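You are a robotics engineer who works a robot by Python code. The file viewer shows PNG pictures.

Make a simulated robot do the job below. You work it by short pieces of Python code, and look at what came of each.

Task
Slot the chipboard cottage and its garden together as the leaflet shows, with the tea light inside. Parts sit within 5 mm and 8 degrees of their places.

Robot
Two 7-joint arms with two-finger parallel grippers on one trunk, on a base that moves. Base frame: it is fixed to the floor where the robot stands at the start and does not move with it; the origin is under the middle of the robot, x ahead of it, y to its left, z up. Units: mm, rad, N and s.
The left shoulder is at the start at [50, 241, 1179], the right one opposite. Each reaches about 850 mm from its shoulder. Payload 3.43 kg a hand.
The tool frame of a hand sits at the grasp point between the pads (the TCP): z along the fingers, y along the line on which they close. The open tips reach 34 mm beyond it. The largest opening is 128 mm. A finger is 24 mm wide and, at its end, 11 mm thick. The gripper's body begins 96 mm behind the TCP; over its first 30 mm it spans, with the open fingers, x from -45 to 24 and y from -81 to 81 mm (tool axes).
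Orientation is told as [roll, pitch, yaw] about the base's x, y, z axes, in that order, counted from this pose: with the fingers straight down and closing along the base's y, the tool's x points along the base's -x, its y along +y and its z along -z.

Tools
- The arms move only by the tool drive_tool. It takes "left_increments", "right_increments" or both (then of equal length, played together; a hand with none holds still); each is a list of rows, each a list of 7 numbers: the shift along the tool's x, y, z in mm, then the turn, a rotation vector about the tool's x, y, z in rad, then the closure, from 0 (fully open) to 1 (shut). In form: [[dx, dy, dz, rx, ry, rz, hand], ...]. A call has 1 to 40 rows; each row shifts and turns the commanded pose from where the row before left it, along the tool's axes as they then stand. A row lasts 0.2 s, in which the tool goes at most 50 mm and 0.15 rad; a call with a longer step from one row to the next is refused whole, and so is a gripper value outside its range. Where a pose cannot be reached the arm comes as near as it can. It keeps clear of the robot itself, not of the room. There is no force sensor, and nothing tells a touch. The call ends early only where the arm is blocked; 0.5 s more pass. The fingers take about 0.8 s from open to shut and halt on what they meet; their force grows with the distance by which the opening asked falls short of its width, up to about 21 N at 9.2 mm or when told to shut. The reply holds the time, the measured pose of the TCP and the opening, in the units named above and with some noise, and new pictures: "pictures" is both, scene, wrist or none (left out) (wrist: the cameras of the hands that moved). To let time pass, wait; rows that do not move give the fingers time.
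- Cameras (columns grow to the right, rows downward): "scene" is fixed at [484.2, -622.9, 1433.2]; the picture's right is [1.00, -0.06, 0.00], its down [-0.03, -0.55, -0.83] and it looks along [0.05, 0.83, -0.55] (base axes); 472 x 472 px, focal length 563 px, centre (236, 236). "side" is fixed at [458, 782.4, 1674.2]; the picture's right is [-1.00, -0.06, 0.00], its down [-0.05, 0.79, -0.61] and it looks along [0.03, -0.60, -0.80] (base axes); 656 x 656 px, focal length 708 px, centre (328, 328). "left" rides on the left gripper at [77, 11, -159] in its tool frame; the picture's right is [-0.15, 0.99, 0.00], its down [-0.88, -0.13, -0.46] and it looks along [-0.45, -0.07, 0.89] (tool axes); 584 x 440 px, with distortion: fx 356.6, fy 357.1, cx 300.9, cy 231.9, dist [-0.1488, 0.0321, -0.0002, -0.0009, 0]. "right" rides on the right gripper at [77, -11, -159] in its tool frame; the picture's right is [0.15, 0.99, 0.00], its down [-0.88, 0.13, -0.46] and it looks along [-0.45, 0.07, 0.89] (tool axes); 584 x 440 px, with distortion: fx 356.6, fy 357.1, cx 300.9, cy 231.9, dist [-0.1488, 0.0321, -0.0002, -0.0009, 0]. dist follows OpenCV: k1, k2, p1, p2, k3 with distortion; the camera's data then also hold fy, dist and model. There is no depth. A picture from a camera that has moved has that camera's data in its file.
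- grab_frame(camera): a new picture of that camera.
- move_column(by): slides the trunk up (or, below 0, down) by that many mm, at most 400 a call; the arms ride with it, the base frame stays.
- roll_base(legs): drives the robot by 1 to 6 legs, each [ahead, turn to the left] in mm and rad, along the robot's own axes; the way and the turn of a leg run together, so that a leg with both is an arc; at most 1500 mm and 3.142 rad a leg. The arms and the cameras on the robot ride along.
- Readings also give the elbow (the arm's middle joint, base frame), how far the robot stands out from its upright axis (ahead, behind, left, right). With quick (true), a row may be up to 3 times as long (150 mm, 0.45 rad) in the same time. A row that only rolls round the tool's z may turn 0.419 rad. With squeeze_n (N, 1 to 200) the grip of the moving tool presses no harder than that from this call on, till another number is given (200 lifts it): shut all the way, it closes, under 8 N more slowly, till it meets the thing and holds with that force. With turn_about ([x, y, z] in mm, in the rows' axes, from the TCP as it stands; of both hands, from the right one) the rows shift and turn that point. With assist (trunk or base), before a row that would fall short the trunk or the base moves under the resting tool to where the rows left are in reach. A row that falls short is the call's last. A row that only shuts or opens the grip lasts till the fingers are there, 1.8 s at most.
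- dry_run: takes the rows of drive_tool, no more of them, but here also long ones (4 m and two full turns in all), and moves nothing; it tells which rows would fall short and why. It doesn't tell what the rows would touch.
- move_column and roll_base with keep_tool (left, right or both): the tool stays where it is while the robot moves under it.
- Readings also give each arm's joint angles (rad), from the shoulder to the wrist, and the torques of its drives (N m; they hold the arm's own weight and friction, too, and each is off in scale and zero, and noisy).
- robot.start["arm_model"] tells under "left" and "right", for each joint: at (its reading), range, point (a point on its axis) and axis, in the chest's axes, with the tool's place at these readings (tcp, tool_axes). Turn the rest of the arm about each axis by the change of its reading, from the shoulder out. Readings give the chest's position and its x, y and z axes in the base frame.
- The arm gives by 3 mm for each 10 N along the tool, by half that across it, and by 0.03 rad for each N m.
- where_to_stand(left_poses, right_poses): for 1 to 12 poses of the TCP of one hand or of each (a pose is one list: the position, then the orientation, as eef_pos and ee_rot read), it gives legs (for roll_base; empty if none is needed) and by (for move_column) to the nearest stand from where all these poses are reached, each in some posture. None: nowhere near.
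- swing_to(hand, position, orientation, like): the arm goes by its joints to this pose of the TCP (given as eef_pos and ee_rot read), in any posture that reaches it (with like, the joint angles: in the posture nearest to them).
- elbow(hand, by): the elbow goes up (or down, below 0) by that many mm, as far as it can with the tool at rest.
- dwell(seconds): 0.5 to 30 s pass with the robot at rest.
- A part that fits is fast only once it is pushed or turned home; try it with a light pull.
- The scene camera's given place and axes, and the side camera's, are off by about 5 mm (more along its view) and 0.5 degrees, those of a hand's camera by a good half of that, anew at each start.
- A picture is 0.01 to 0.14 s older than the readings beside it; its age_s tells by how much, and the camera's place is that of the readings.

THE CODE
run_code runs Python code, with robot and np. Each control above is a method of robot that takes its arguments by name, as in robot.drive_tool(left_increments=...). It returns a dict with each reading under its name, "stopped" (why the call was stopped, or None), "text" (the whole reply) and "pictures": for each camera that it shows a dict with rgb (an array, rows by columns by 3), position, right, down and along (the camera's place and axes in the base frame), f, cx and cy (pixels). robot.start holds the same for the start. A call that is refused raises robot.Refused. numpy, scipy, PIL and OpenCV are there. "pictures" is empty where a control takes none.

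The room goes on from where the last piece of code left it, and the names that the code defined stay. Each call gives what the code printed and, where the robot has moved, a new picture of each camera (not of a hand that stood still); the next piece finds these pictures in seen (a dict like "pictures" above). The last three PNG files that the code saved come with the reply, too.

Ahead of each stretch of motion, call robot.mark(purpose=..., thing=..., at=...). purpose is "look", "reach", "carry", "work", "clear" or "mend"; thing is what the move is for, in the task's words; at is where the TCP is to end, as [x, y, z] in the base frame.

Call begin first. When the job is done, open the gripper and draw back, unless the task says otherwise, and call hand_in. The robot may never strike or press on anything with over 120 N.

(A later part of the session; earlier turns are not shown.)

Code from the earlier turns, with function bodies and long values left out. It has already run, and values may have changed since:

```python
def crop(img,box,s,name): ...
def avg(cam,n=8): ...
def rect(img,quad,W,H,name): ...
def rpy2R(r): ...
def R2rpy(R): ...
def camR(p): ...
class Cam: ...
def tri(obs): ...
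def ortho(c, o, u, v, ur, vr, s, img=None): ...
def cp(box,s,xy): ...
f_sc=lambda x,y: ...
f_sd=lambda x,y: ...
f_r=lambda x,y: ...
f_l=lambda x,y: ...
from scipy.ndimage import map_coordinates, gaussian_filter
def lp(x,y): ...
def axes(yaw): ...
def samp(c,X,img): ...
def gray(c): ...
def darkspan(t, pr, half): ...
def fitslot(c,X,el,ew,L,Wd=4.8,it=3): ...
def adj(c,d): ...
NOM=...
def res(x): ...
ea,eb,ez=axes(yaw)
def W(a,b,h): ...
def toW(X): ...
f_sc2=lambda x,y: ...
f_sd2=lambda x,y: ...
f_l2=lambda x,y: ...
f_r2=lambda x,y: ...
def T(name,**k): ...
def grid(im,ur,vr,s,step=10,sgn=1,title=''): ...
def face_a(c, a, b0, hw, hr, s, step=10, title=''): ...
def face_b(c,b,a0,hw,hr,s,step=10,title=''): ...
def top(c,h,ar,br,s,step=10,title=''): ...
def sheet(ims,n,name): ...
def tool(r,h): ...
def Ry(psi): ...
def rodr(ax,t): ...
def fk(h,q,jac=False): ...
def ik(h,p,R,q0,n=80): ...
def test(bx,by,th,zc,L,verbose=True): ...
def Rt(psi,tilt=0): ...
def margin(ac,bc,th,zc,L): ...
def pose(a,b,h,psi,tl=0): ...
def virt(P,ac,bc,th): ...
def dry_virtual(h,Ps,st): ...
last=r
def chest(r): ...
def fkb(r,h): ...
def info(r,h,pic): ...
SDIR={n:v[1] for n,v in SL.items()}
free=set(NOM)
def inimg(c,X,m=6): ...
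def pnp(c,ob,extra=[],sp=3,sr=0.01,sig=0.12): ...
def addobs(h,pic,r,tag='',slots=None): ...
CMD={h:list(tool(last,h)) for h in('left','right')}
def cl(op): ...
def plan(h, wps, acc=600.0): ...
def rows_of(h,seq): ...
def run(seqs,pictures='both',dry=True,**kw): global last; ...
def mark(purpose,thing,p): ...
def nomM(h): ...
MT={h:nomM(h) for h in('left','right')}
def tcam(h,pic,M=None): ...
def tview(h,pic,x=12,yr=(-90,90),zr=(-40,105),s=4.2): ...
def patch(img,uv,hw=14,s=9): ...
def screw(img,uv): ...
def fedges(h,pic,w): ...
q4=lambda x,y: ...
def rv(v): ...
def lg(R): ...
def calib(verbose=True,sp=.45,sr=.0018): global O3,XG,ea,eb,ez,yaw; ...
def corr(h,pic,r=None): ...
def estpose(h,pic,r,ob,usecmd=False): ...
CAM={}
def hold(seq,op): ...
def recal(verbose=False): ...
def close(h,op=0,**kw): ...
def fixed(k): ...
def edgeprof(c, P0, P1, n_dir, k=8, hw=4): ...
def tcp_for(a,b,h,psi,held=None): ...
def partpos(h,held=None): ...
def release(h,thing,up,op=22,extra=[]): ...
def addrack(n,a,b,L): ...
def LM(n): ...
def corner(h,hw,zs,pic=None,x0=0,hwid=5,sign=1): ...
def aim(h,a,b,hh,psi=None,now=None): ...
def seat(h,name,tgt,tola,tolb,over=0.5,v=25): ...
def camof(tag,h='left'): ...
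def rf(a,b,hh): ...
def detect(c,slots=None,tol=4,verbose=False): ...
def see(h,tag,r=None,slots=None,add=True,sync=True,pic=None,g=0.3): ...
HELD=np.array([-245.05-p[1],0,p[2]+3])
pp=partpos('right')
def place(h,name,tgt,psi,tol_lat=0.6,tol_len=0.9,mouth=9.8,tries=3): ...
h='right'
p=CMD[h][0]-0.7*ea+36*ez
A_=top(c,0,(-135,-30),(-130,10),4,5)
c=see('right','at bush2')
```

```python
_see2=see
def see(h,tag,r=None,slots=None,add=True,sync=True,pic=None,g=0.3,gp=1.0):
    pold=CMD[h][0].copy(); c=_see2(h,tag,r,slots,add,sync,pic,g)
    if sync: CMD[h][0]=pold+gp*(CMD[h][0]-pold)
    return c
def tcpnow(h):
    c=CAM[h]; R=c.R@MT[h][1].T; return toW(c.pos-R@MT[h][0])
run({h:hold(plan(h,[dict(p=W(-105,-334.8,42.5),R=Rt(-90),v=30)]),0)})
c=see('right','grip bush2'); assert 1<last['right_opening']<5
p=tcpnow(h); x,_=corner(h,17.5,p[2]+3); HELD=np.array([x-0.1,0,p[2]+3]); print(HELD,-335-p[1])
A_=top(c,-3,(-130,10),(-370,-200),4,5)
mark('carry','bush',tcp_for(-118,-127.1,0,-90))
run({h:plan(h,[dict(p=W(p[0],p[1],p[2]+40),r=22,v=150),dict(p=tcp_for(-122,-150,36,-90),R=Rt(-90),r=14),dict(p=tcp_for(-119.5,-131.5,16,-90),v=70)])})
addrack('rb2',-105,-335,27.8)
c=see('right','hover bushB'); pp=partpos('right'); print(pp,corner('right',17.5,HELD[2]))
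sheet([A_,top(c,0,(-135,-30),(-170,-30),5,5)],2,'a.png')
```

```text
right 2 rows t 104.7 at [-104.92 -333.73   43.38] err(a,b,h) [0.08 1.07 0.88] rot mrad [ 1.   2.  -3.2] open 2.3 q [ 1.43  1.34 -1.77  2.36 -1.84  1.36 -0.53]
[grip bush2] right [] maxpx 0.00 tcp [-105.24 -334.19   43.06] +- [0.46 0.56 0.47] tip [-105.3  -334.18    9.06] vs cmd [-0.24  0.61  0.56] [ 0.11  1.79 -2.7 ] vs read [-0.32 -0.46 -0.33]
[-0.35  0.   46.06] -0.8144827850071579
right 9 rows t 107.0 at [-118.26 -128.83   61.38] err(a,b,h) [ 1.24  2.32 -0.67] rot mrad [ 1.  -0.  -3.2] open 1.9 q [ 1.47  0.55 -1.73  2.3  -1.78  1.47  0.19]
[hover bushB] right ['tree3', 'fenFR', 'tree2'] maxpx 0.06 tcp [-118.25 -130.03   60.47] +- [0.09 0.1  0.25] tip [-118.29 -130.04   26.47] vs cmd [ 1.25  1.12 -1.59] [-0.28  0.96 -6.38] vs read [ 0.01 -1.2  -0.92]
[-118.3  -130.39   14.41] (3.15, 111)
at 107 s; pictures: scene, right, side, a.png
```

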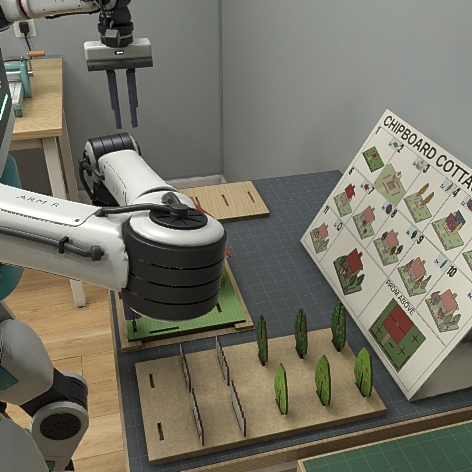

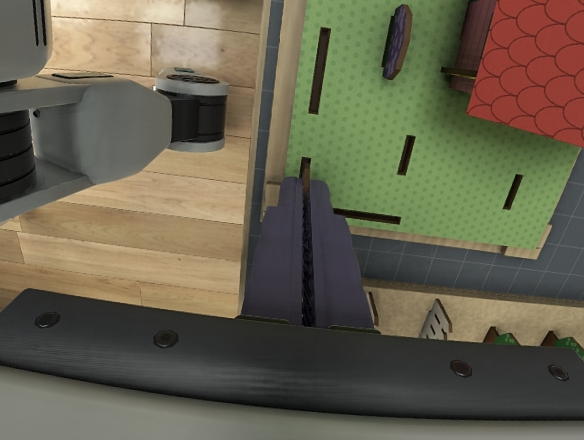

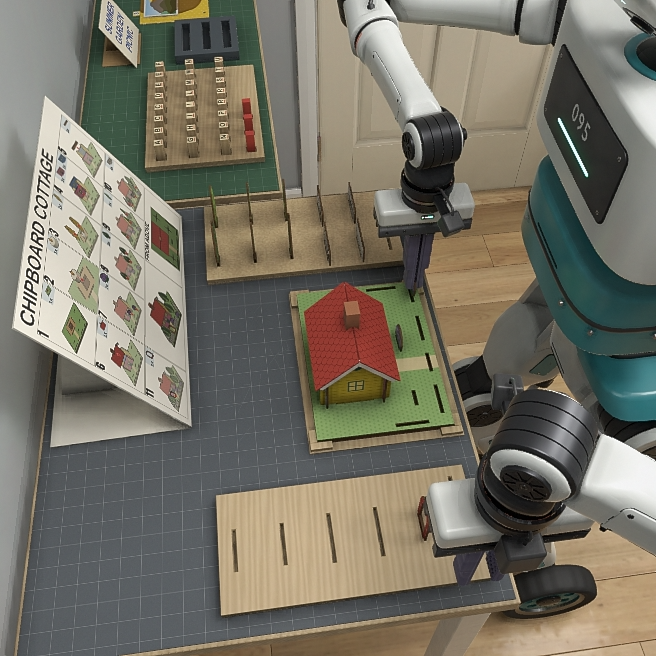

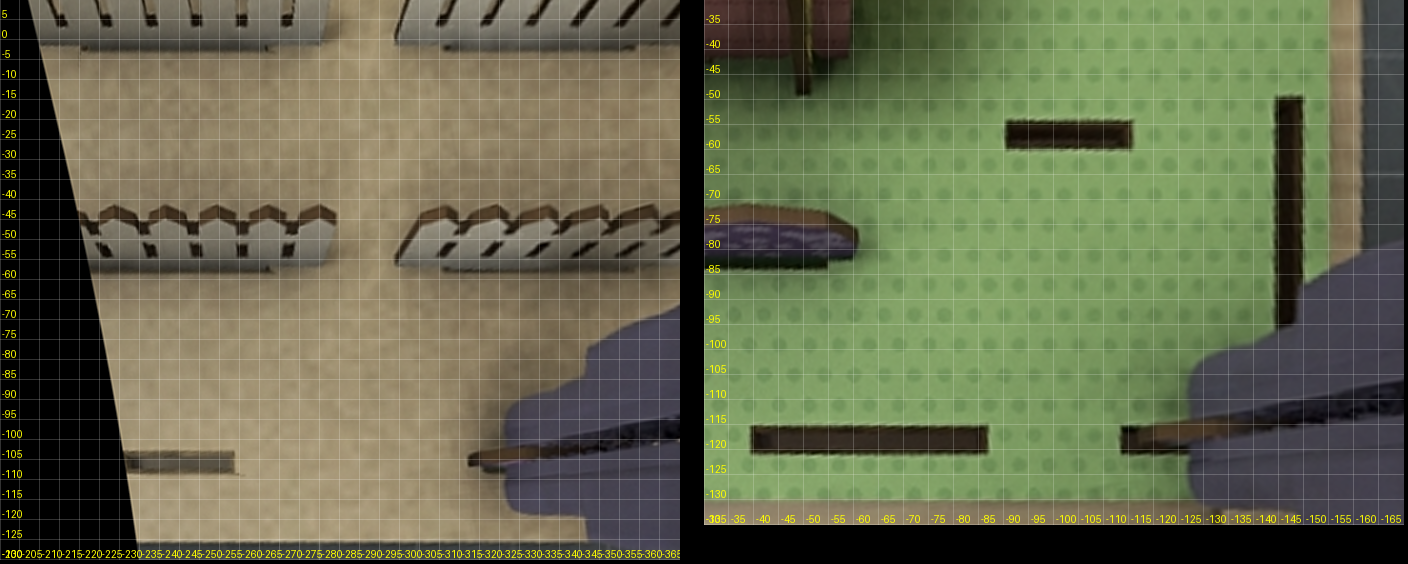

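```python
ok=place('right','bushB',(-118,-127.1),-90)
assert ok
A_=top(CAM[h],0,(-135,-30),(-170,-30),4,5)
release(h,'bush',36,op=16)
c=see(h,'clear bushB',gp=0.3); B_=top(c,0,(-135,-30),(-170,-30),4,5)
mark('reach','tree',W(60,-245,74))
run({h:plan(h,[dict(p=W(-60,-170,125),op=22,r=40),dict(p=W(60,-245,160),R=Rt(-90),r=32),dict(p=W(60,-245,74),v=140)])})
c=see('right','at tree1')
sheet([A_,B_,top(c,-3,(-10,190),(-360,-200),3.5,5),face_a(c,118.5,-245,40,(-10,95),6,5)],2,'a.png')
```

```text
right 2 rows t 107.8 at [-118.84 -128.11   54.98] err(a,b,h) [-0.87 -1.37 -0.87] rot mrad [-1.   0.  -3.2] open 1.9 q [ 1.46  0.53 -1.74  2.29 -1.8   1.47  0.19]
[mouth bushB 0] right ['tree3', 'fenFR', 'tree2'] maxpx 0.11 tcp [-118.95 -127.42   54.88] +- [0.09 0.09 0.22] tip [-118.97 -127.44   20.88] vs cmd [-0.98 -0.68 -0.98] [-0.59  0.67 -5.08] vs read [-0.11  0.68 -0.1 ]
part [-118.98 -127.8     8.82]
NOT LINED UP
right 1 rows t 108.2 at [-117.78 -127.39   56.78] err(a,b,h) [ 0.28 -0.6   1.73] rot mrad [ 1.18 -0.2  -1.68] open 1.9 q [ 1.46  0.53 -1.74  2.29 -1.79  1.47  0.19]
[mouth bushB 1] right ['tree3', 'fenFR', 'tree2'] maxpx 0.05 tcp [-118.07 -127.32   55.72] +- [0.09 0.09 0.25] tip [-118.11 -127.32   21.72] vs cmd [-0.01 -0.53  0.66] [ 0.    1.04 -3.94] vs read [-0.29  0.07 -1.07]
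part [-118.13 -127.68    9.66]
right 3 rows t 109.2 at [-117.98 -127.35   45.88] err(a,b,h) [ 0.09 -0.03  0.33] rot mrad [ 1.18 -0.52 -0.5 ] open 1.9 q [ 1.44  0.53 -1.76  2.28 -1.83  1.46  0.19]
[in bushB] right ['tree3', 'fenFR', 'tree2'] maxpx 0.05 tcp [-117.93 -127.12   46.07] +- [0.07 0.08 0.21] tip [-117.91 -127.12   12.07] vs cmd [0.15 0.2  0.52] [ 0.09 -0.88 -2.31] vs read [0.05 0.23 0.19]
seated at [-117.91 -127.47    0.02]
right 4 rows t 110.8 at [-116.96 -125.21   82.98] err(a,b,h) [0.97 1.91 0.91] rot mrad [ 0.15 -2.25  9.2 ] open 16.0 q [ 1.5   0.54 -1.68  2.31 -1.71  1.5   0.18]
[clear bushB] right ['tree3', 'fenFR', 'tree2'] maxpx 0.13 tcp [-117.01 -126.66   82.31] +- [0.12 0.13 0.28] tip [-117.03 -126.68   48.31] vs cmd [0.92 0.46 0.23] [-0.34  0.29  6.65] vs read [-0.05 -1.46 -0.68]
right 10 rows t 113.2 at [  61.83 -244.83   75.98] err(a,b,h) [1.83 0.17 1.98] rot mrad [0.  0.  5.8] open 22.0 q [ 1.49  0.76 -1.63  1.76 -1.65  1.47 -0.6 ]
[at tree1] right [] maxpx 0.00 tcp [  61.44 -244.68   76.01] +- [0.5  0.43 0.46] tip [  61.42 -244.66   42.01] vs cmd [1.44 0.32 2.01] [0.43 0.55 5.63] vs read [-0.39  0.15  0.03]
at 113 s; pictures: scene, right, side, a.png
```

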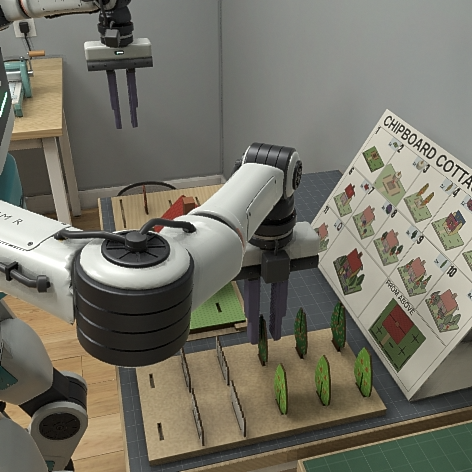

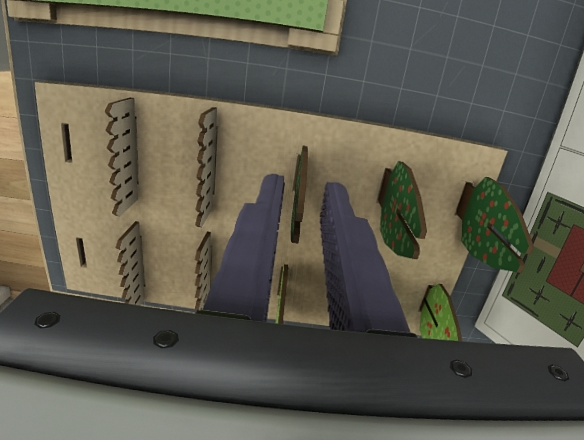

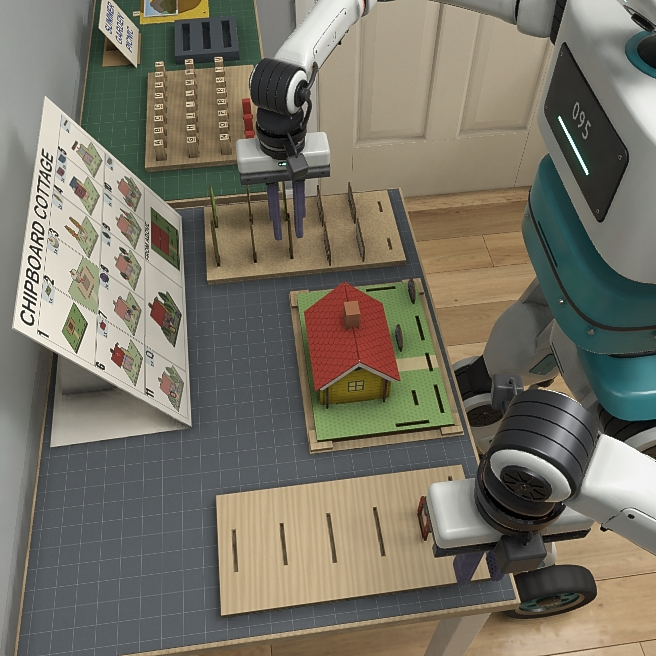

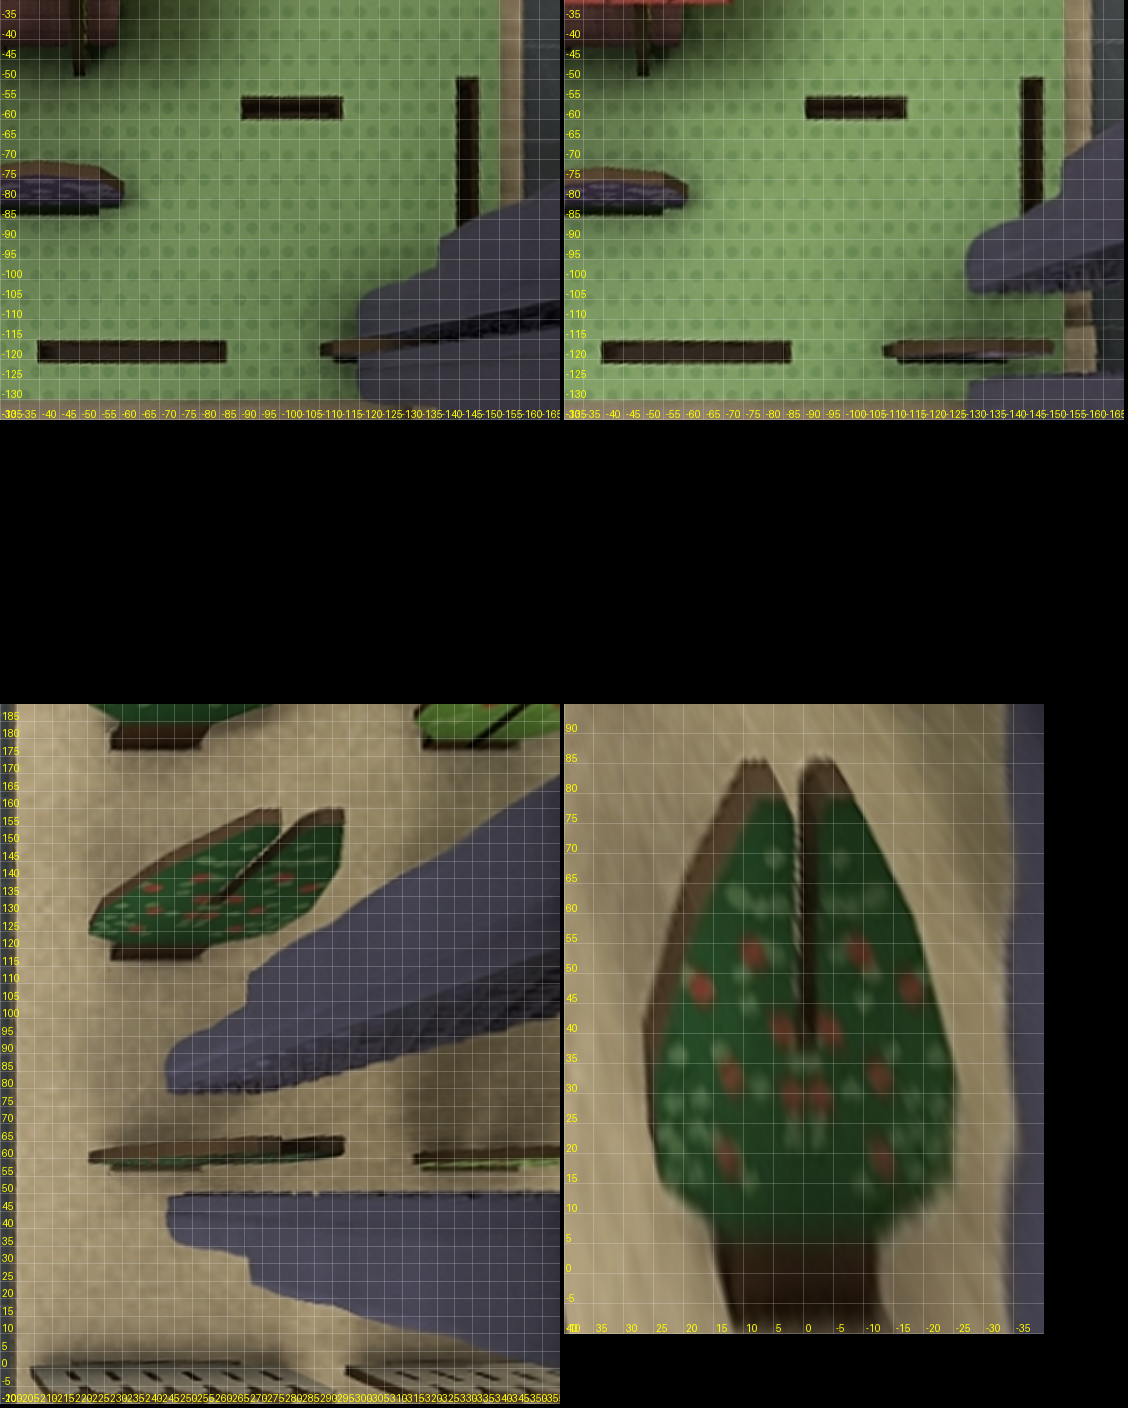

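```python
detect(c,['rb1','rb2'],verbose=True)
cs=Cam(c.p,c.pos+1.1*ea,c.R)
def bright(im,g=0.55): return (255*(im/255.)**g).astype(np.uint8)
sheet([bright(face_a(cs,118.5,-245,30,(-15,30),11,5)),bright(face_a(cs,178.5,-245,30,(-15,30),11,5)),face_a(cs,178.5,-335,30,(-15,50),11,5),face_a(cs,178.5,-245,35,(-10,90),7,5)],2,'a.png')
crop(bright(c.rgb),(365,150,535,280),8,'b.png')
```

```text
rb1 [0.13 0.62 0.  ] -0.8487556572567136 5.047718272058142
rb2 [0.12 1.77 0.  ] -1.9816699841960421 5.257351455480135
at 113 s; pictures: a.png, b.png
```

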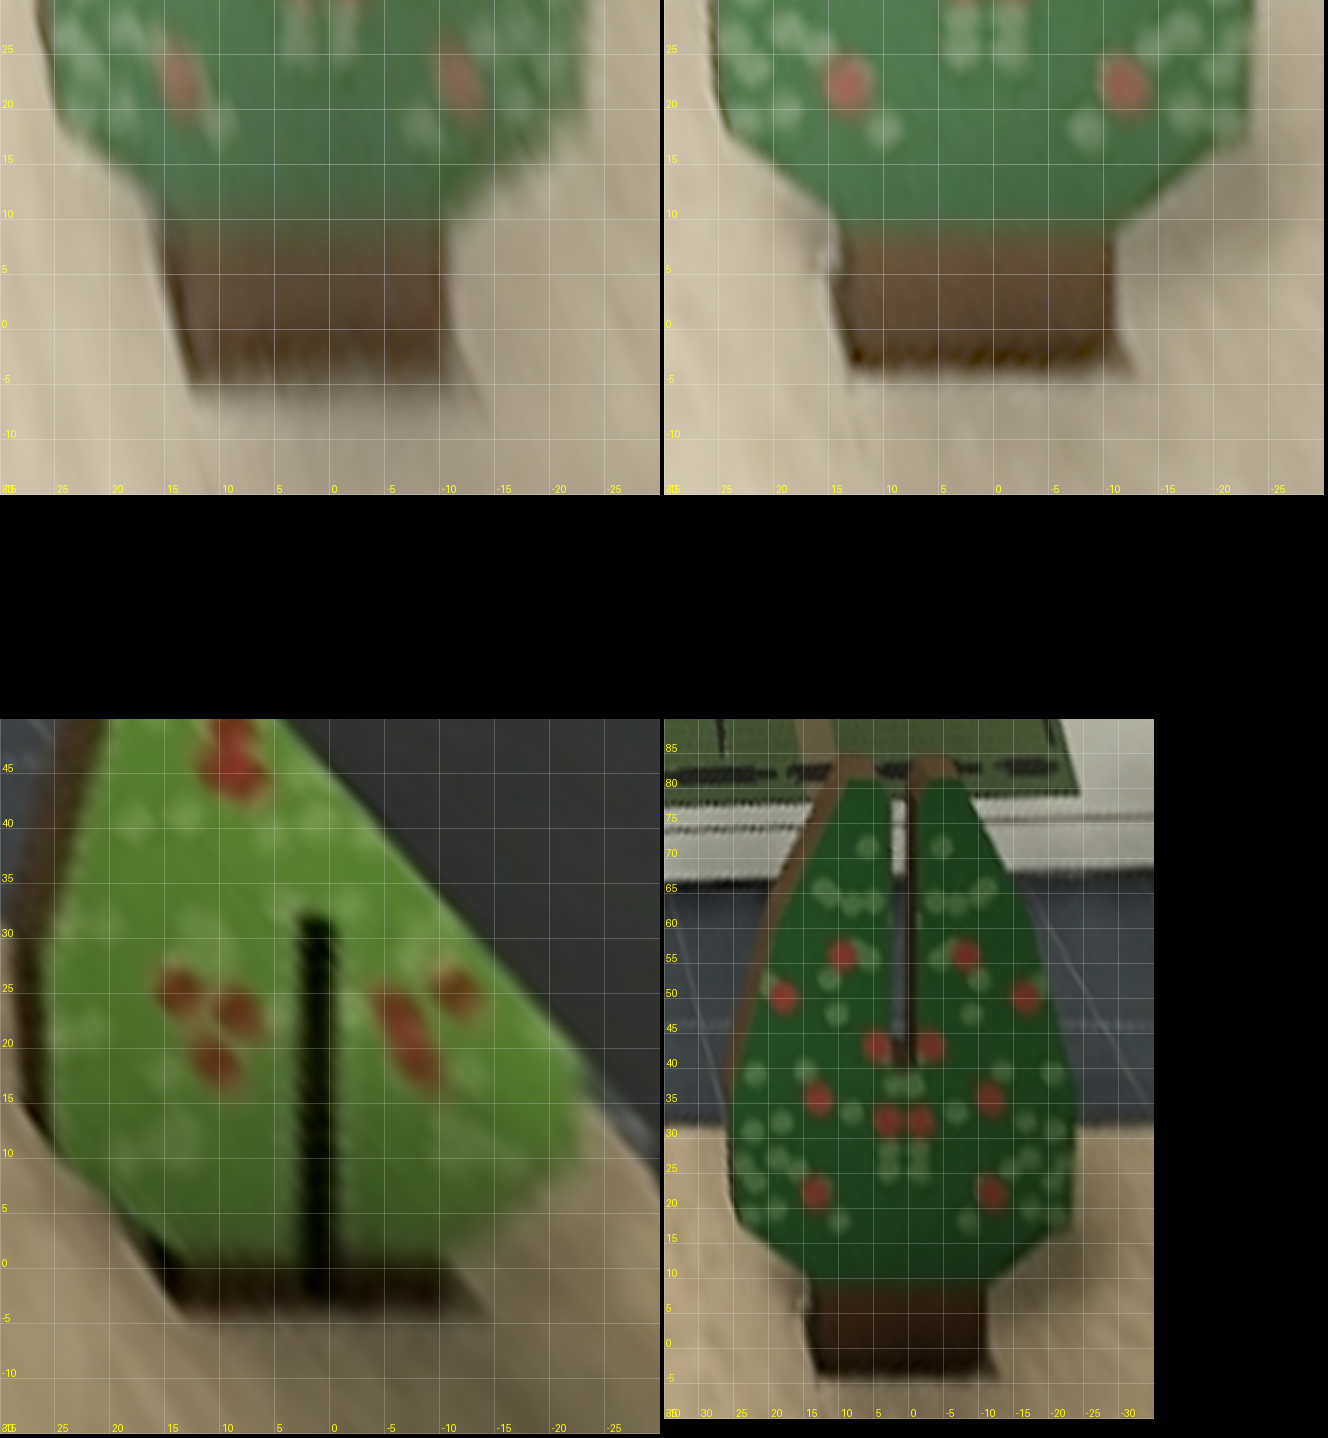

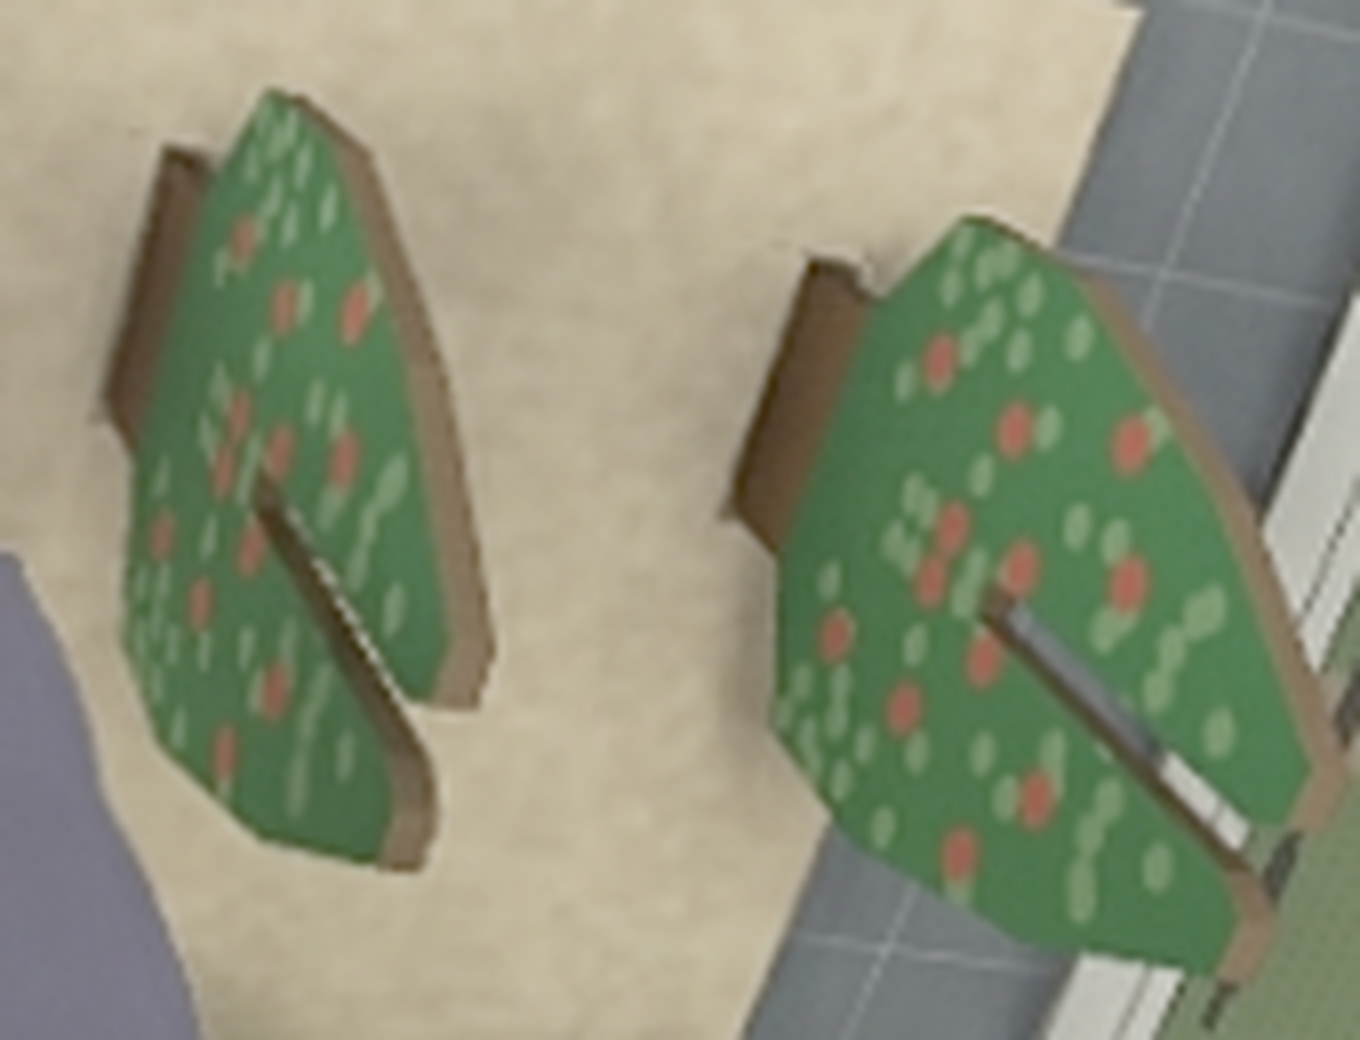

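```python
free-= {'rb1','rb2'}
print(corner(h,23.8,tcpnow(h)[2]+3-20))
run({h:hold(plan(h,[dict(p=W(59.6,-245,74.5),R=Rt(-90),v=30)]),0)})
c=see(h,'grip tree1'); assert 1<last['right_opening']<5
p=tcpnow(h); x,_=corner(h,23.8,p[2]+3-20); HELD=np.array([x-0.1,0,p[2]+3]); print(HELD,-245-p[1])
A_=top(c,-3,(40,130),(-300,-200),6,5)
mark('carry','tree',tcp_for(-85,57,0,-90))
run({h:plan(h,[dict(p=W(p[0],p[1],p[2]+58),r=28,v=160),dict(p=tcp_for(-92,-140,60,-90),R=Rt(-90),r=55),dict(p=tcp_for(-92,30,52,-90),r=18),dict(p=tcp_for(-86.5,52.5,16,-90),v=80)])})
c=see(h,'hover tree1'); pp=partpos(h); print(pp,corner(h,23.8,HELD[2]-20))
sheet([A_,top(c,0,(-135,-30),(-20,110),5,5)],2,'a.png')
```

```text
(0.2, 48)
right 2 rows t 114.0 at [  59.98 -245.49   74.78] err(a,b,h) [ 0.38 -0.49  0.28] rot mrad [ 0.  -0.   5.8] open 2.8 q [ 1.49  0.77 -1.63  1.76 -1.65  1.47 -0.59]
[grip tree1] right [] maxpx 0.00 tcp [  59.72 -245.28   74.95] +- [0.47 0.43 0.44] tip [  59.71 -245.28   40.95] vs cmd [ 0.12 -0.28  0.45] [-0.15  0.28  5.39] vs read [-0.26  0.22  0.16]
[ 0.05  0.   77.95] 0.275396233914563
right 14 rows t 117.2 at [-87.21  52.57  92.18] err(a,b,h) [-0.71  0.12 -1.76] rot mrad [ 0.99 -5.   -4.2 ] open 2.8 q [ 1.53 -0.06 -1.65  1.74 -1.63  1.5   0.21]
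[hover tree1] right ['fenL', 'fenFL', 'arch'] maxpx 0.09 tcp [-87.54  52.25  91.79] +- [0.13 0.14 0.24] tip [-87.39  52.28  57.79] vs cmd [-1.04 -0.2  -2.15] [ 0.88 -4.62 -3.16] vs read [-0.33 -0.32 -0.39]
[-87.18  52.37  13.85] (1.35, 113)
at 117 s; pictures: scene, right, side, a.png
```

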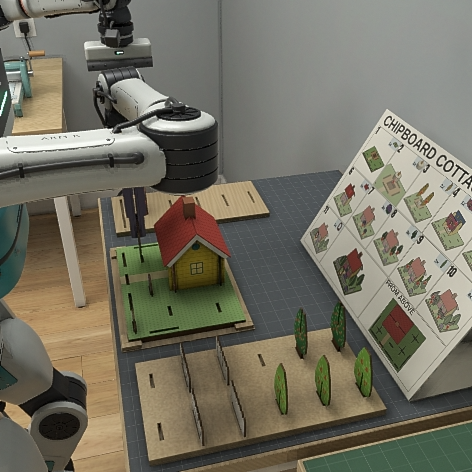

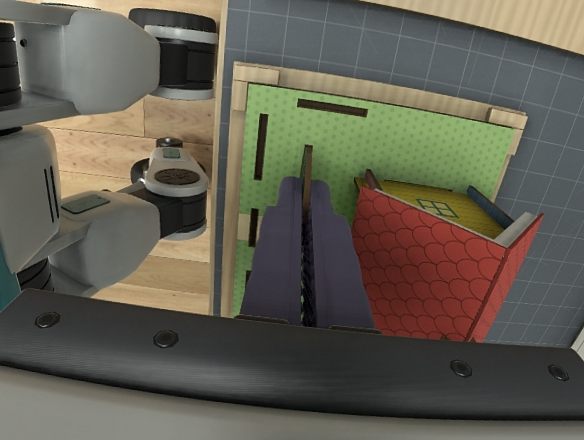

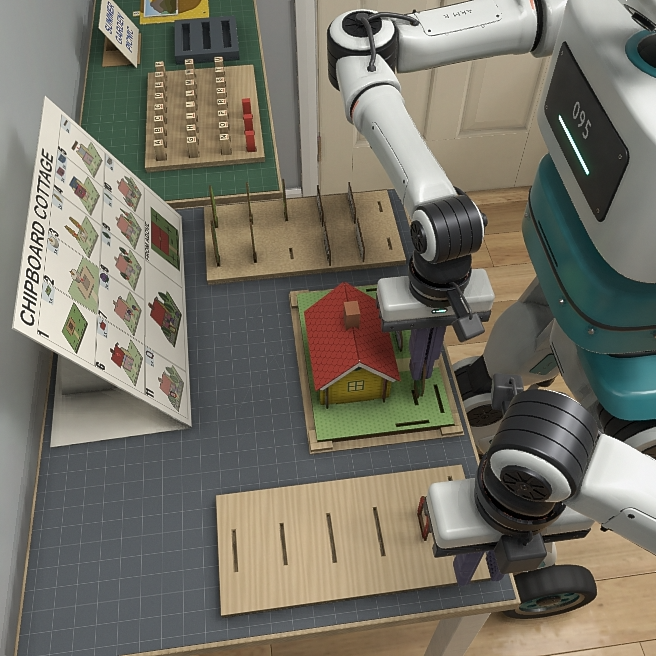

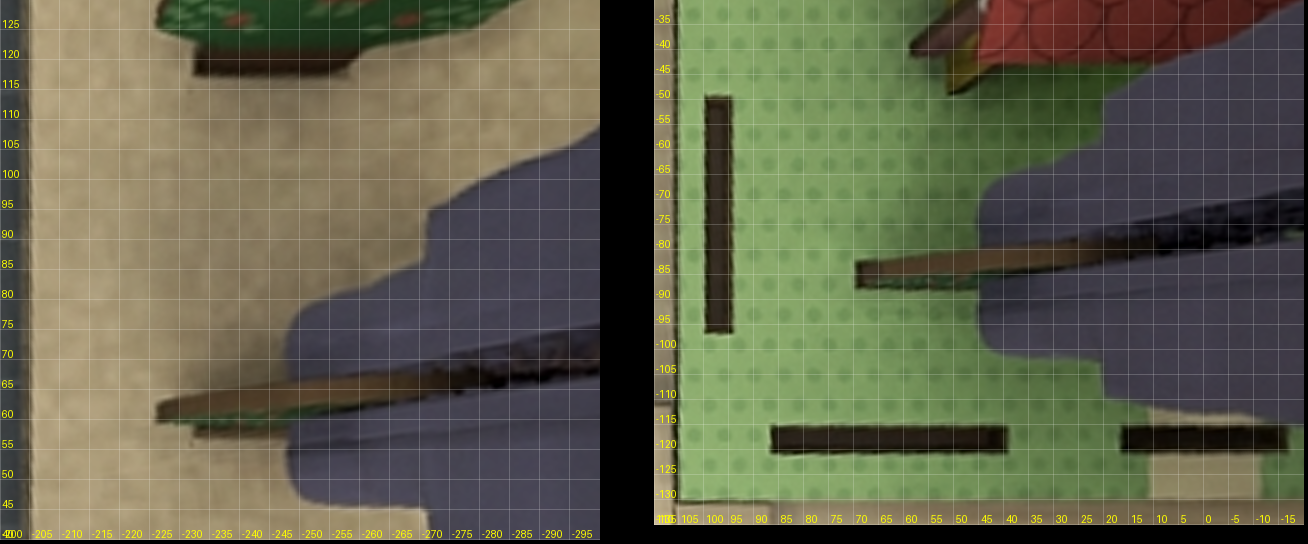

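```python
ok=place(h,'tree1',(-85,57),-90,mouth=10.5)
c=CAM[h]; print(ok,corner(h,23.8,HELD[2]-20))
sheet([top(c,0,(-135,-30),(-20,110),5,5)],2,'a.png')
```

```text
right 2 rows t 117.9 at [-84.63  57.06  88.28] err(a,b,h) [ 0.63  0.16 -0.16] rot mrad [ 0.99 -5.   -4.2 ] open 2.8 q [ 1.52 -0.07 -1.66  1.71 -1.64  1.49  0.2 ]
[mouth tree1 0] right ['fenL', 'fenFL', 'arch'] maxpx 0.05 tcp [-85.71  56.67  88.89] +- [0.14 0.13 0.24] tip [-85.56  56.7   54.89] vs cmd [-0.46 -0.23  0.45] [ 0.67 -4.55 -4.23] vs read [-1.09 -0.39  0.61]
part [-85.36  56.78  10.95]
right 3 rows t 119.0 at [-84.67  57.89  79.28] err(a,b,h) [1.04 1.21 1.84] rot mrad [-0.22 -6.64 -1.93] open 2.8 q [ 1.5  -0.08 -1.68  1.71 -1.66  1.48  0.21]
[in tree1] right ['fenL', 'fenFL', 'arch'] maxpx 0.08 tcp [-85.94  57.49  77.71] +- [0.12 0.12 0.25] tip [-85.71  57.53  43.71] vs cmd [-0.23  0.82  0.27] [ 0.84 -5.68 -2.65] vs read [-1.27 -0.4  -1.57]
seated at [-85.4   57.62  -0.23]
True (0.15, 98)
at 119 s; pictures: scene, right, side, a.png
```

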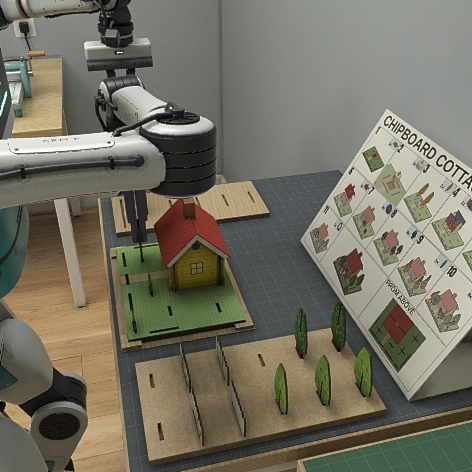

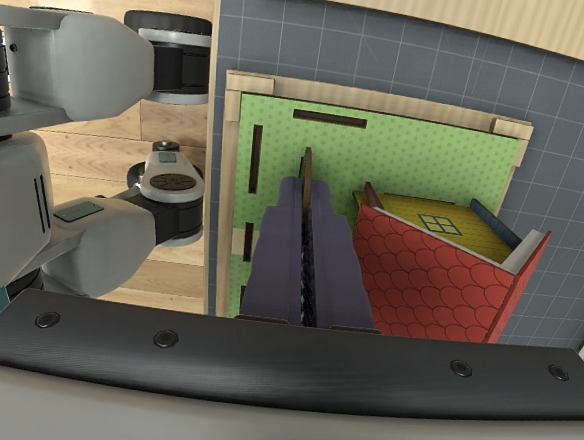

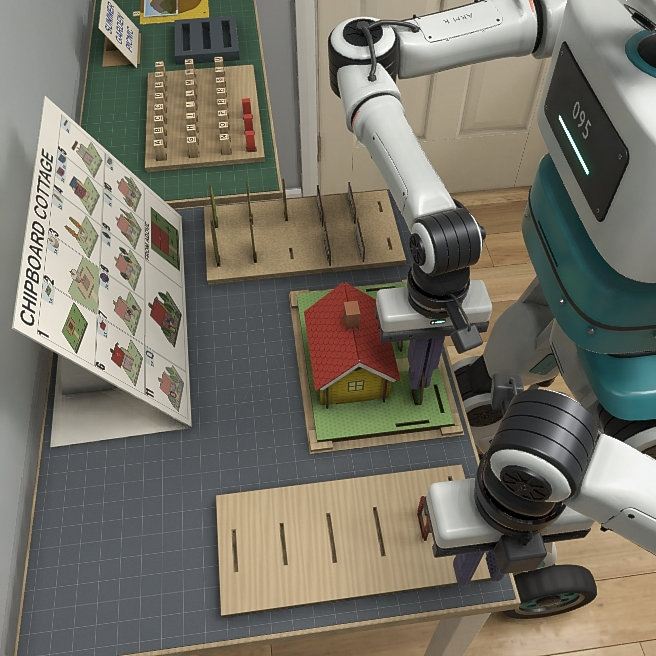

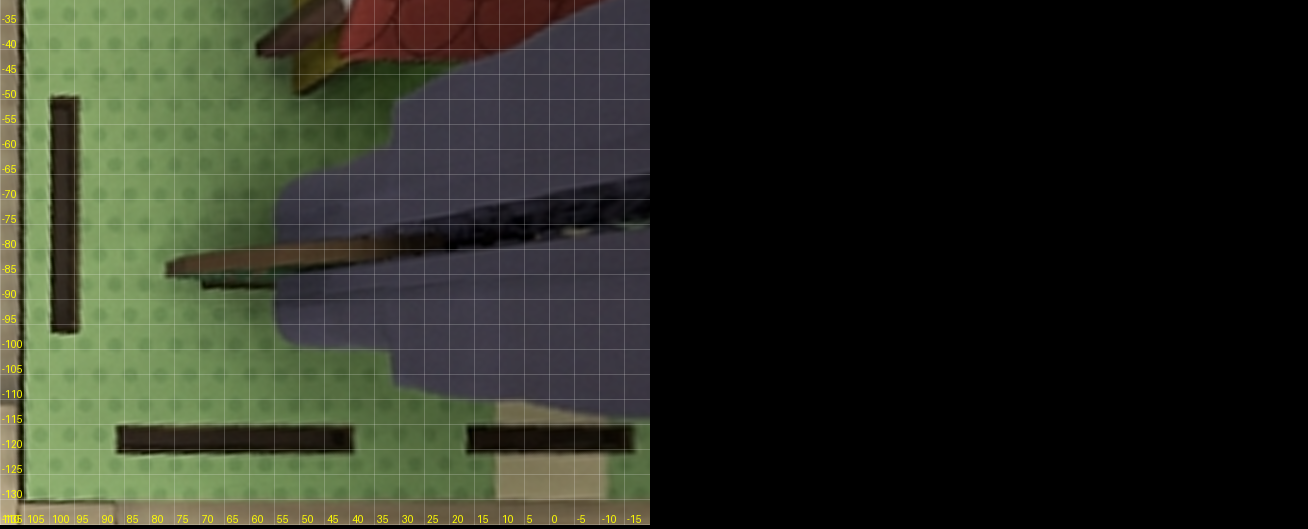

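```python
def latoff(h,x,z,pic=None):
    # centre of the part's dark edge band across tool y
    c=tcam(h,pic or last['pictures'][h]); rgb=c.rgb.astype(float); t=np.arange(-7,7.01,.05)
    X=np.stack(np.broadcast_arrays(x+np.linspace(-.5,.5,3)[None,:],t[:,None],z),-1); uv=c.proj(X)
    pr=map_coordinates(rgb@[.3,.59,.11],[uv[...,1],uv[...,0]],order=3,mode='nearest').mean(1)
    hi=min(np.median(pr[:30]),np.median(pr[-30:])); lo=pr.min(); m=np.where(pr<(hi+lo)/2+.15*(hi-lo))[0]
    return round(float((t[m[0]]+t[m[-1]])/2),2),round(float(t[m[-1]]-t[m[0]]),2)
print('held',latoff(h,22.3,HELD[2]-20))
release(h,'tree',53,op=16)
c=see(h,'clear tree1',gp=0.3); B_=top(c,0,(-135,-30),(-20,110),4,5)
mark('reach','tree',W(120,-245,74))
run({h:plan(h,[dict(p=W(-88,-130,150),op=22,r=55),dict(p=W(120,-245,165),R=Rt(-90),r=36),dict(p=W(120,-245,74),v=140)])})
c=see(h,'at tree2'); p=tcpnow(h); x=corner(h,23.8,p[2]+3-20); print(x,latoff(h,22.3+x[0],p[2]+3-20))
sheet([B_,top(c,-3,(40,190),(-300,-200),4.5,5)],2,'a.png')
```

```text
held (0.55, 3.6)
right 4 rows t 120.6 at [-85.06  56.94 130.38] err(a,b,h) [ 0.89 -0.55 -0.33] rot mrad [ 3.56  6.05 -3.12] open 16.7 q [ 1.58 -0.07 -1.58  1.71 -1.56  1.55  0.2 ]
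[clear tree1] right ['fenL', 'fenFL', 'tree2'] maxpx 0.04 tcp [-84.7   57.92 130.13] +- [0.2  0.16 0.27] tip [-84.76  58.09  96.13] vs cmd [ 1.25  0.43 -0.58] [ 4.52  4.74 -2.81] vs read [ 0.36  0.98 -0.25]
right 14 rows t 123.9 at [ 122.49 -242.73   73.18] err(a,b,h) [ 2.49  2.27 -0.82] rot mrad [ 0.01 -2.    5.8 ] open 21.2 q [ 1.48  0.63 -1.6   1.46 -1.64  1.48 -0.76]
[at tree2] right [] maxpx 0.00 tcp [ 122.01 -243.04   73.39] +- [0.5  0.5  0.43] tip [ 122.   -243.05   39.39] vs cmd [ 2.01  1.96 -0.61] [-0.27  0.34  6.15] vs read [-0.48 -0.31  0.2 ]
(-1.6, 46) (-1.95, 3.4)
at 124 s; pictures: scene, right, side, a.png
```

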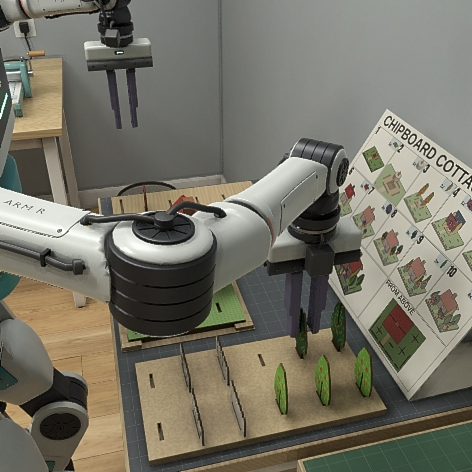

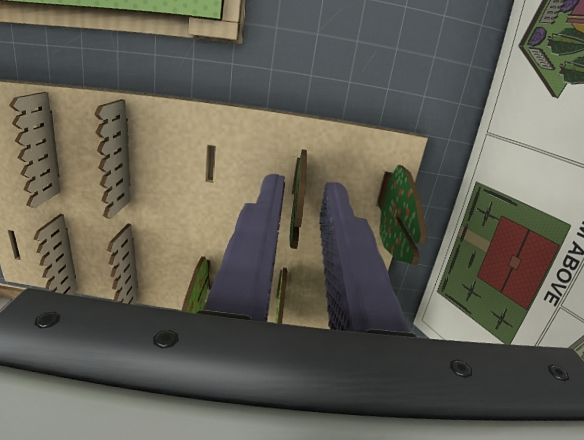

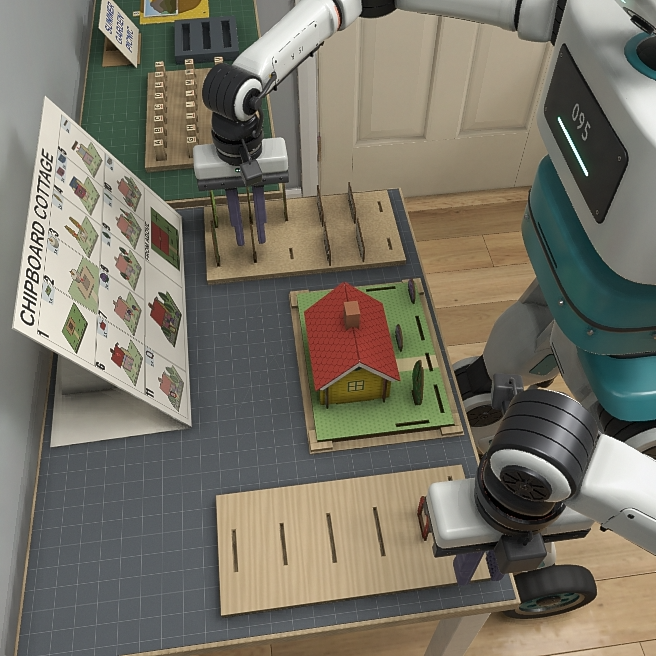

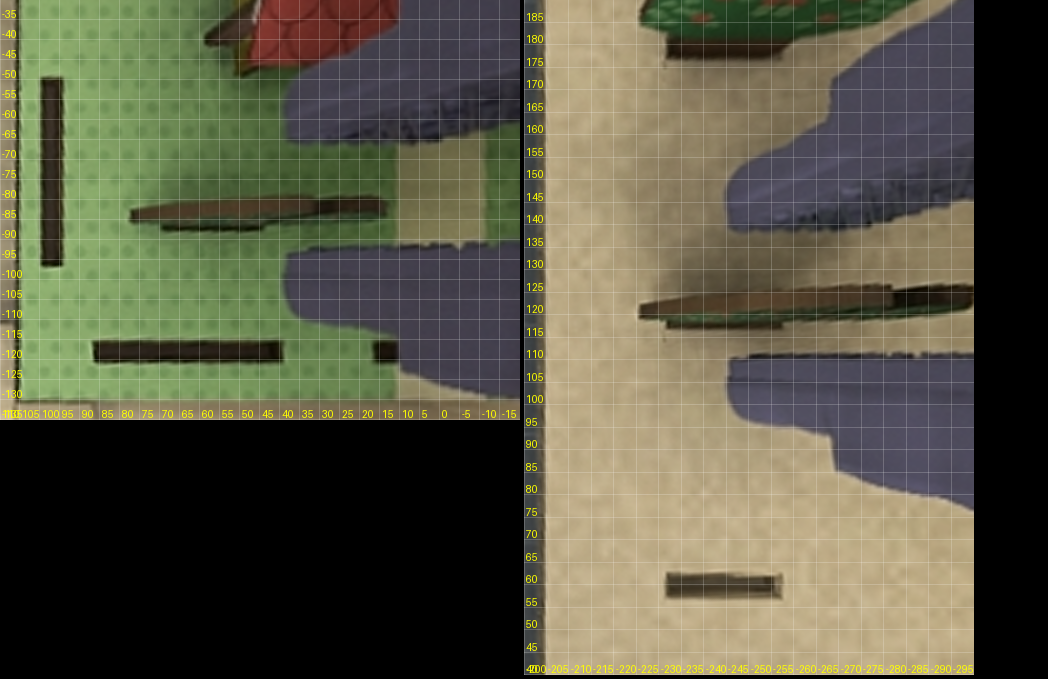

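```python
def centre_grip(h,hw,zoff,bias,xwant=0,dh=0,psi=-90):
    p=tcpnow(h); z=p[2]+3-zoff; x=corner(h,hw,z,x0=xwant)[0]; y=latoff(h,hw+x-1.5,z)[0]-bias
    print('part in tool',x,y)
    assert abs(y)<4 and abs(x-xwant)<4
    R=Rt(psi)
    if abs(y)>0.8 or abs(x-xwant)>2 or abs(dh)>1.5: run({h:hold(plan(h,[dict(p=CMD[h][0]+R@[0.9*(x-xwant),0.9*y,0]+dh*ez,R=R,v=30)]),0)})
    else: close(h)
    see(h,'grip'); assert 1<last[h+'_opening']<5
    p=tcpnow(h); z=p[2]+3-zoff; x=corner(h,hw,z,x0=xwant)[0]
    held=np.array([x-0.1,0,p[2]+3]); print('held',held,'band',latoff(h,hw+x-1.5,z)); return p,held
p,HELD=centre_grip(h,23.8,20,0.55)
mark('carry','tree',tcp_for(-57,-103,0,-90))
run({h:plan(h,[dict(p=W(p[0],p[1],p[2]+58),r=28,v=160),dict(p=tcp_for(20,-185,58,-90),R=Rt(-90),r=50),dict(p=tcp_for(-61,-122,40,-90),r=14),dict(p=tcp_for(-58.5,-107.5,17,-90),v=80)])})
c=see(h,'hover tree2'); pp=partpos(h); print(pp,corner(h,23.8,HELD[2]-20))
sheet([top(c,0,(-135,-10),(-160,-30),5,5)],1,'a.png')
```

```text
part in tool -1.6 -2.5
right 2 rows t 124.7 at [ 120.08 -244.71   75.28] err(a,b,h) [ 0.32 -0.23  1.9 ] rot mrad [ 1.   1.  -3.2] open 2.6 q [ 1.48  0.64 -1.6   1.48 -1.64  1.48 -0.74]
[grip] right [] maxpx 0.00 tcp [ 119.87 -244.75   74.97] +- [0.44 0.42 0.47] tip [ 119.81 -244.76   40.97] vs cmd [ 0.1  -0.27  1.58] [-0.22  1.58 -1.96] vs read [-0.21 -0.04 -0.31]
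held [-0.05  0.   77.97] band (0.4, 3.3)
right 10 rows t 127.1 at [ -57.3  -108.56   93.58] err(a,b,h) [ 1.2  -1.11 -1.39] rot mrad [-1.   1.  -3.2] open 2.6 q [ 1.51  0.48 -1.63  2.08 -1.66  1.52  0.02]
[hover tree2] right ['tree3', 'fenFR'] maxpx 0.05 tcp [ -59.24 -108.97   94.42] +- [0.15 0.14 0.18] tip [ -59.3  -109.02   60.42] vs cmd [-0.74 -1.52 -0.55] [-1.39  1.64 -2.99] vs read [-1.94 -0.41  0.84]
[ -59.37 -109.13   16.45] (3.05, 86)
at 127 s; pictures: scene, right, side, a.png
```

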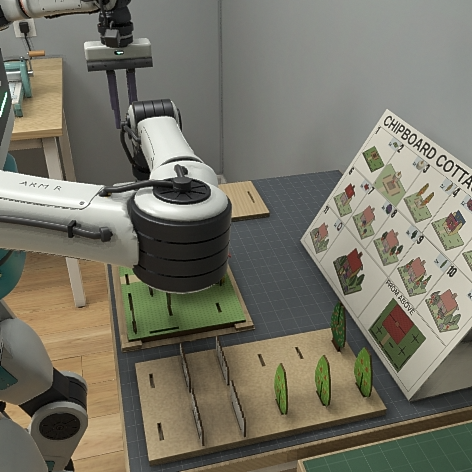

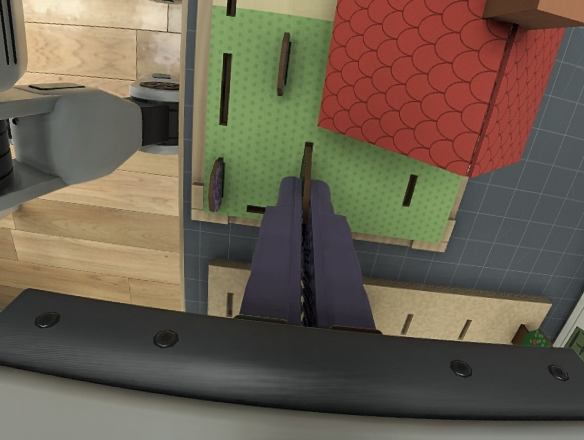

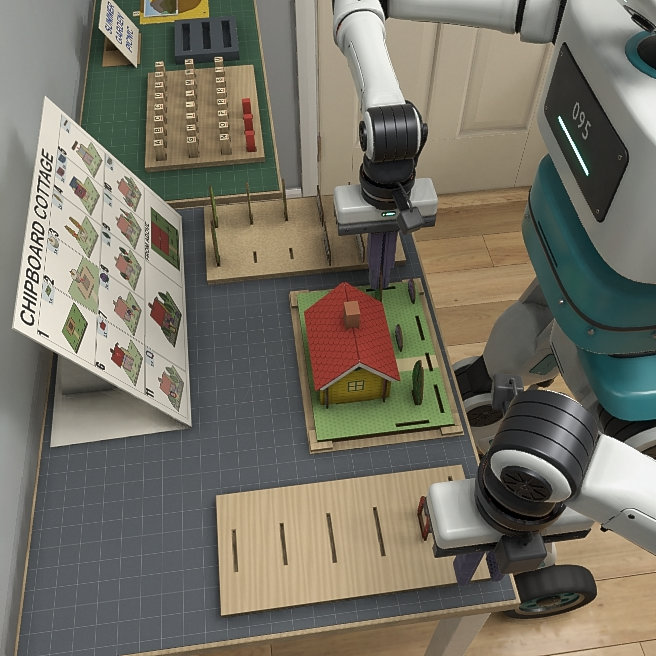

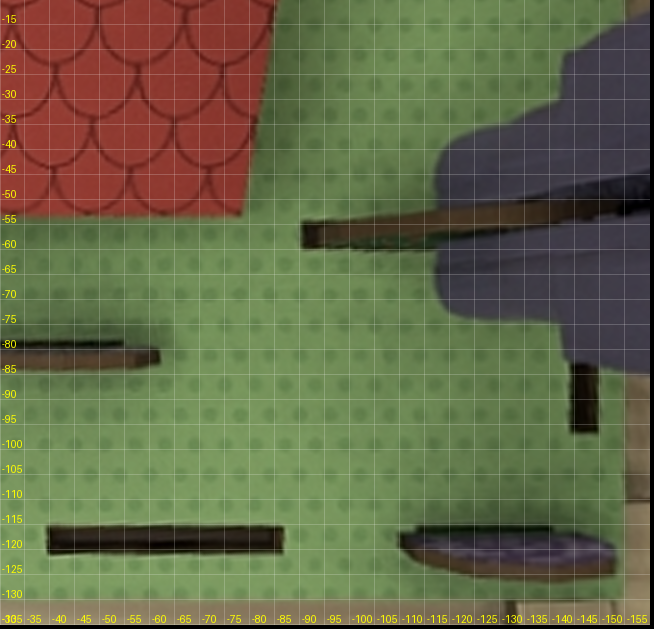

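```python
from scipy.ndimage import minimum_filter, maximum_filter
def dots(c,s=3):
    ur=(-105,155); ar=(-130,60)
    im=ortho(c,W(0,0,0),-eb,ea,ur,ar,s).astype(float)
    A,B=np.meshgrid(ar[1]-(np.arange(im.shape[0])+.5)/s,-(ur[0]+(np.arange(im.shape[1])+.5)/s),indexing='ij')
    g=np.log(im[...,1]+1); sm=gaussian_filter(im,(s*.7,s*.7,0))
    green=(sm[...,1]>sm[...,0]*1.08)&(sm[...,1]>sm[...,2]*1.3)&(sm[...,1]>50)
    d=gaussian_filter(g,s*.75)-gaussian_filter(g,s*2.0)
    g1=gaussian_filter(g,s*.5); flat=(maximum_filter(g1,7*s)-minimum_filter(g1,7*s))<0.33
    okm=minimum_filter(green,7*s)&flat
    pk=(d==minimum_filter(d,3*s))&(d<-0.012)&okm; out=[]
    for i,j in zip(*np.where(pk)):
        if 0<i<d.shape[0]-1 and 0<j<d.shape[1]-1:
            di=.5*(d[i-1,j]-d[i+1,j])/(d[i-1,j]-2*d[i,j]+d[i+1,j]); dj=.5*(d[i,j-1]-d[i,j+1])/(d[i,j-1]-2*d[i,j]+d[i,j+1])
            q=(A[i,j]-di/s,B[i,j]-dj/s)
            if inimg(c,W(*q,0),12): out.append(q)
    return np.array(out).reshape(-1,2)
cc=camof('hover gabL'); Dd=dots(cc); print(len(Dd))
o=np.argsort(Dd[:,0]); 
sel=Dd[(Dd[:,0]>-112)&(Dd[:,0]<-90)&(Dd[:,1]>-40)&(Dd[:,1]<-10)]; print(sel[np.lexsort((sel[:,1],np.round(sel[:,0])))])
for ax in(0,1):
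    ps=np.arange(2.5,8,.001); amp=[abs(np.exp(2j*np.pi*Dd[:,ax]/p).mean()) for p in ps]; i=np.argsort(amp)[::-1]; 
    best=[];
    for k in i:
        if all(abs(ps[k]-b)>.2 for b in best): best.append(ps[k]); print(ax,ps[k],amp[k],np.angle(np.exp(2j*np.pi*Dd[:,ax]/ps[k]).mean())/2/np.pi*ps[k])
        if len(best)>1: break
```

```text
571
[[-110.75  -39.05]
 [-110.94  -33.03]
 [-110.86  -27.17]
 [-110.91  -20.99]
 [-110.56  -14.88]
 [-105.03  -36.05]
 [-105.04  -30.02]
 [-105.01  -23.99]
 [-105.02  -17.97]
 [ -99.    -39.14]
 [ -99.05  -33.05]
 [ -98.93  -27.04]
 [ -99.    -21.04]
 [ -98.89  -14.72]
 [ -93.08  -36.  ]
 [ -92.89  -30.09]
 [ -92.96  -24.13]
 [ -92.95  -18.23]]
0 5.9999999999996145 0.9928967801937751 -2.9696033910460646
0 2.999999999999945 0.9723972736954898 0.029251138484418623
1 3.0019999999999447 0.9637347424138617 -0.09816301336428078
1 3.2489999999999175 0.09645974276545859 -1.460098950801951
at 127 s; pictures: none, as the robot has not moved
```

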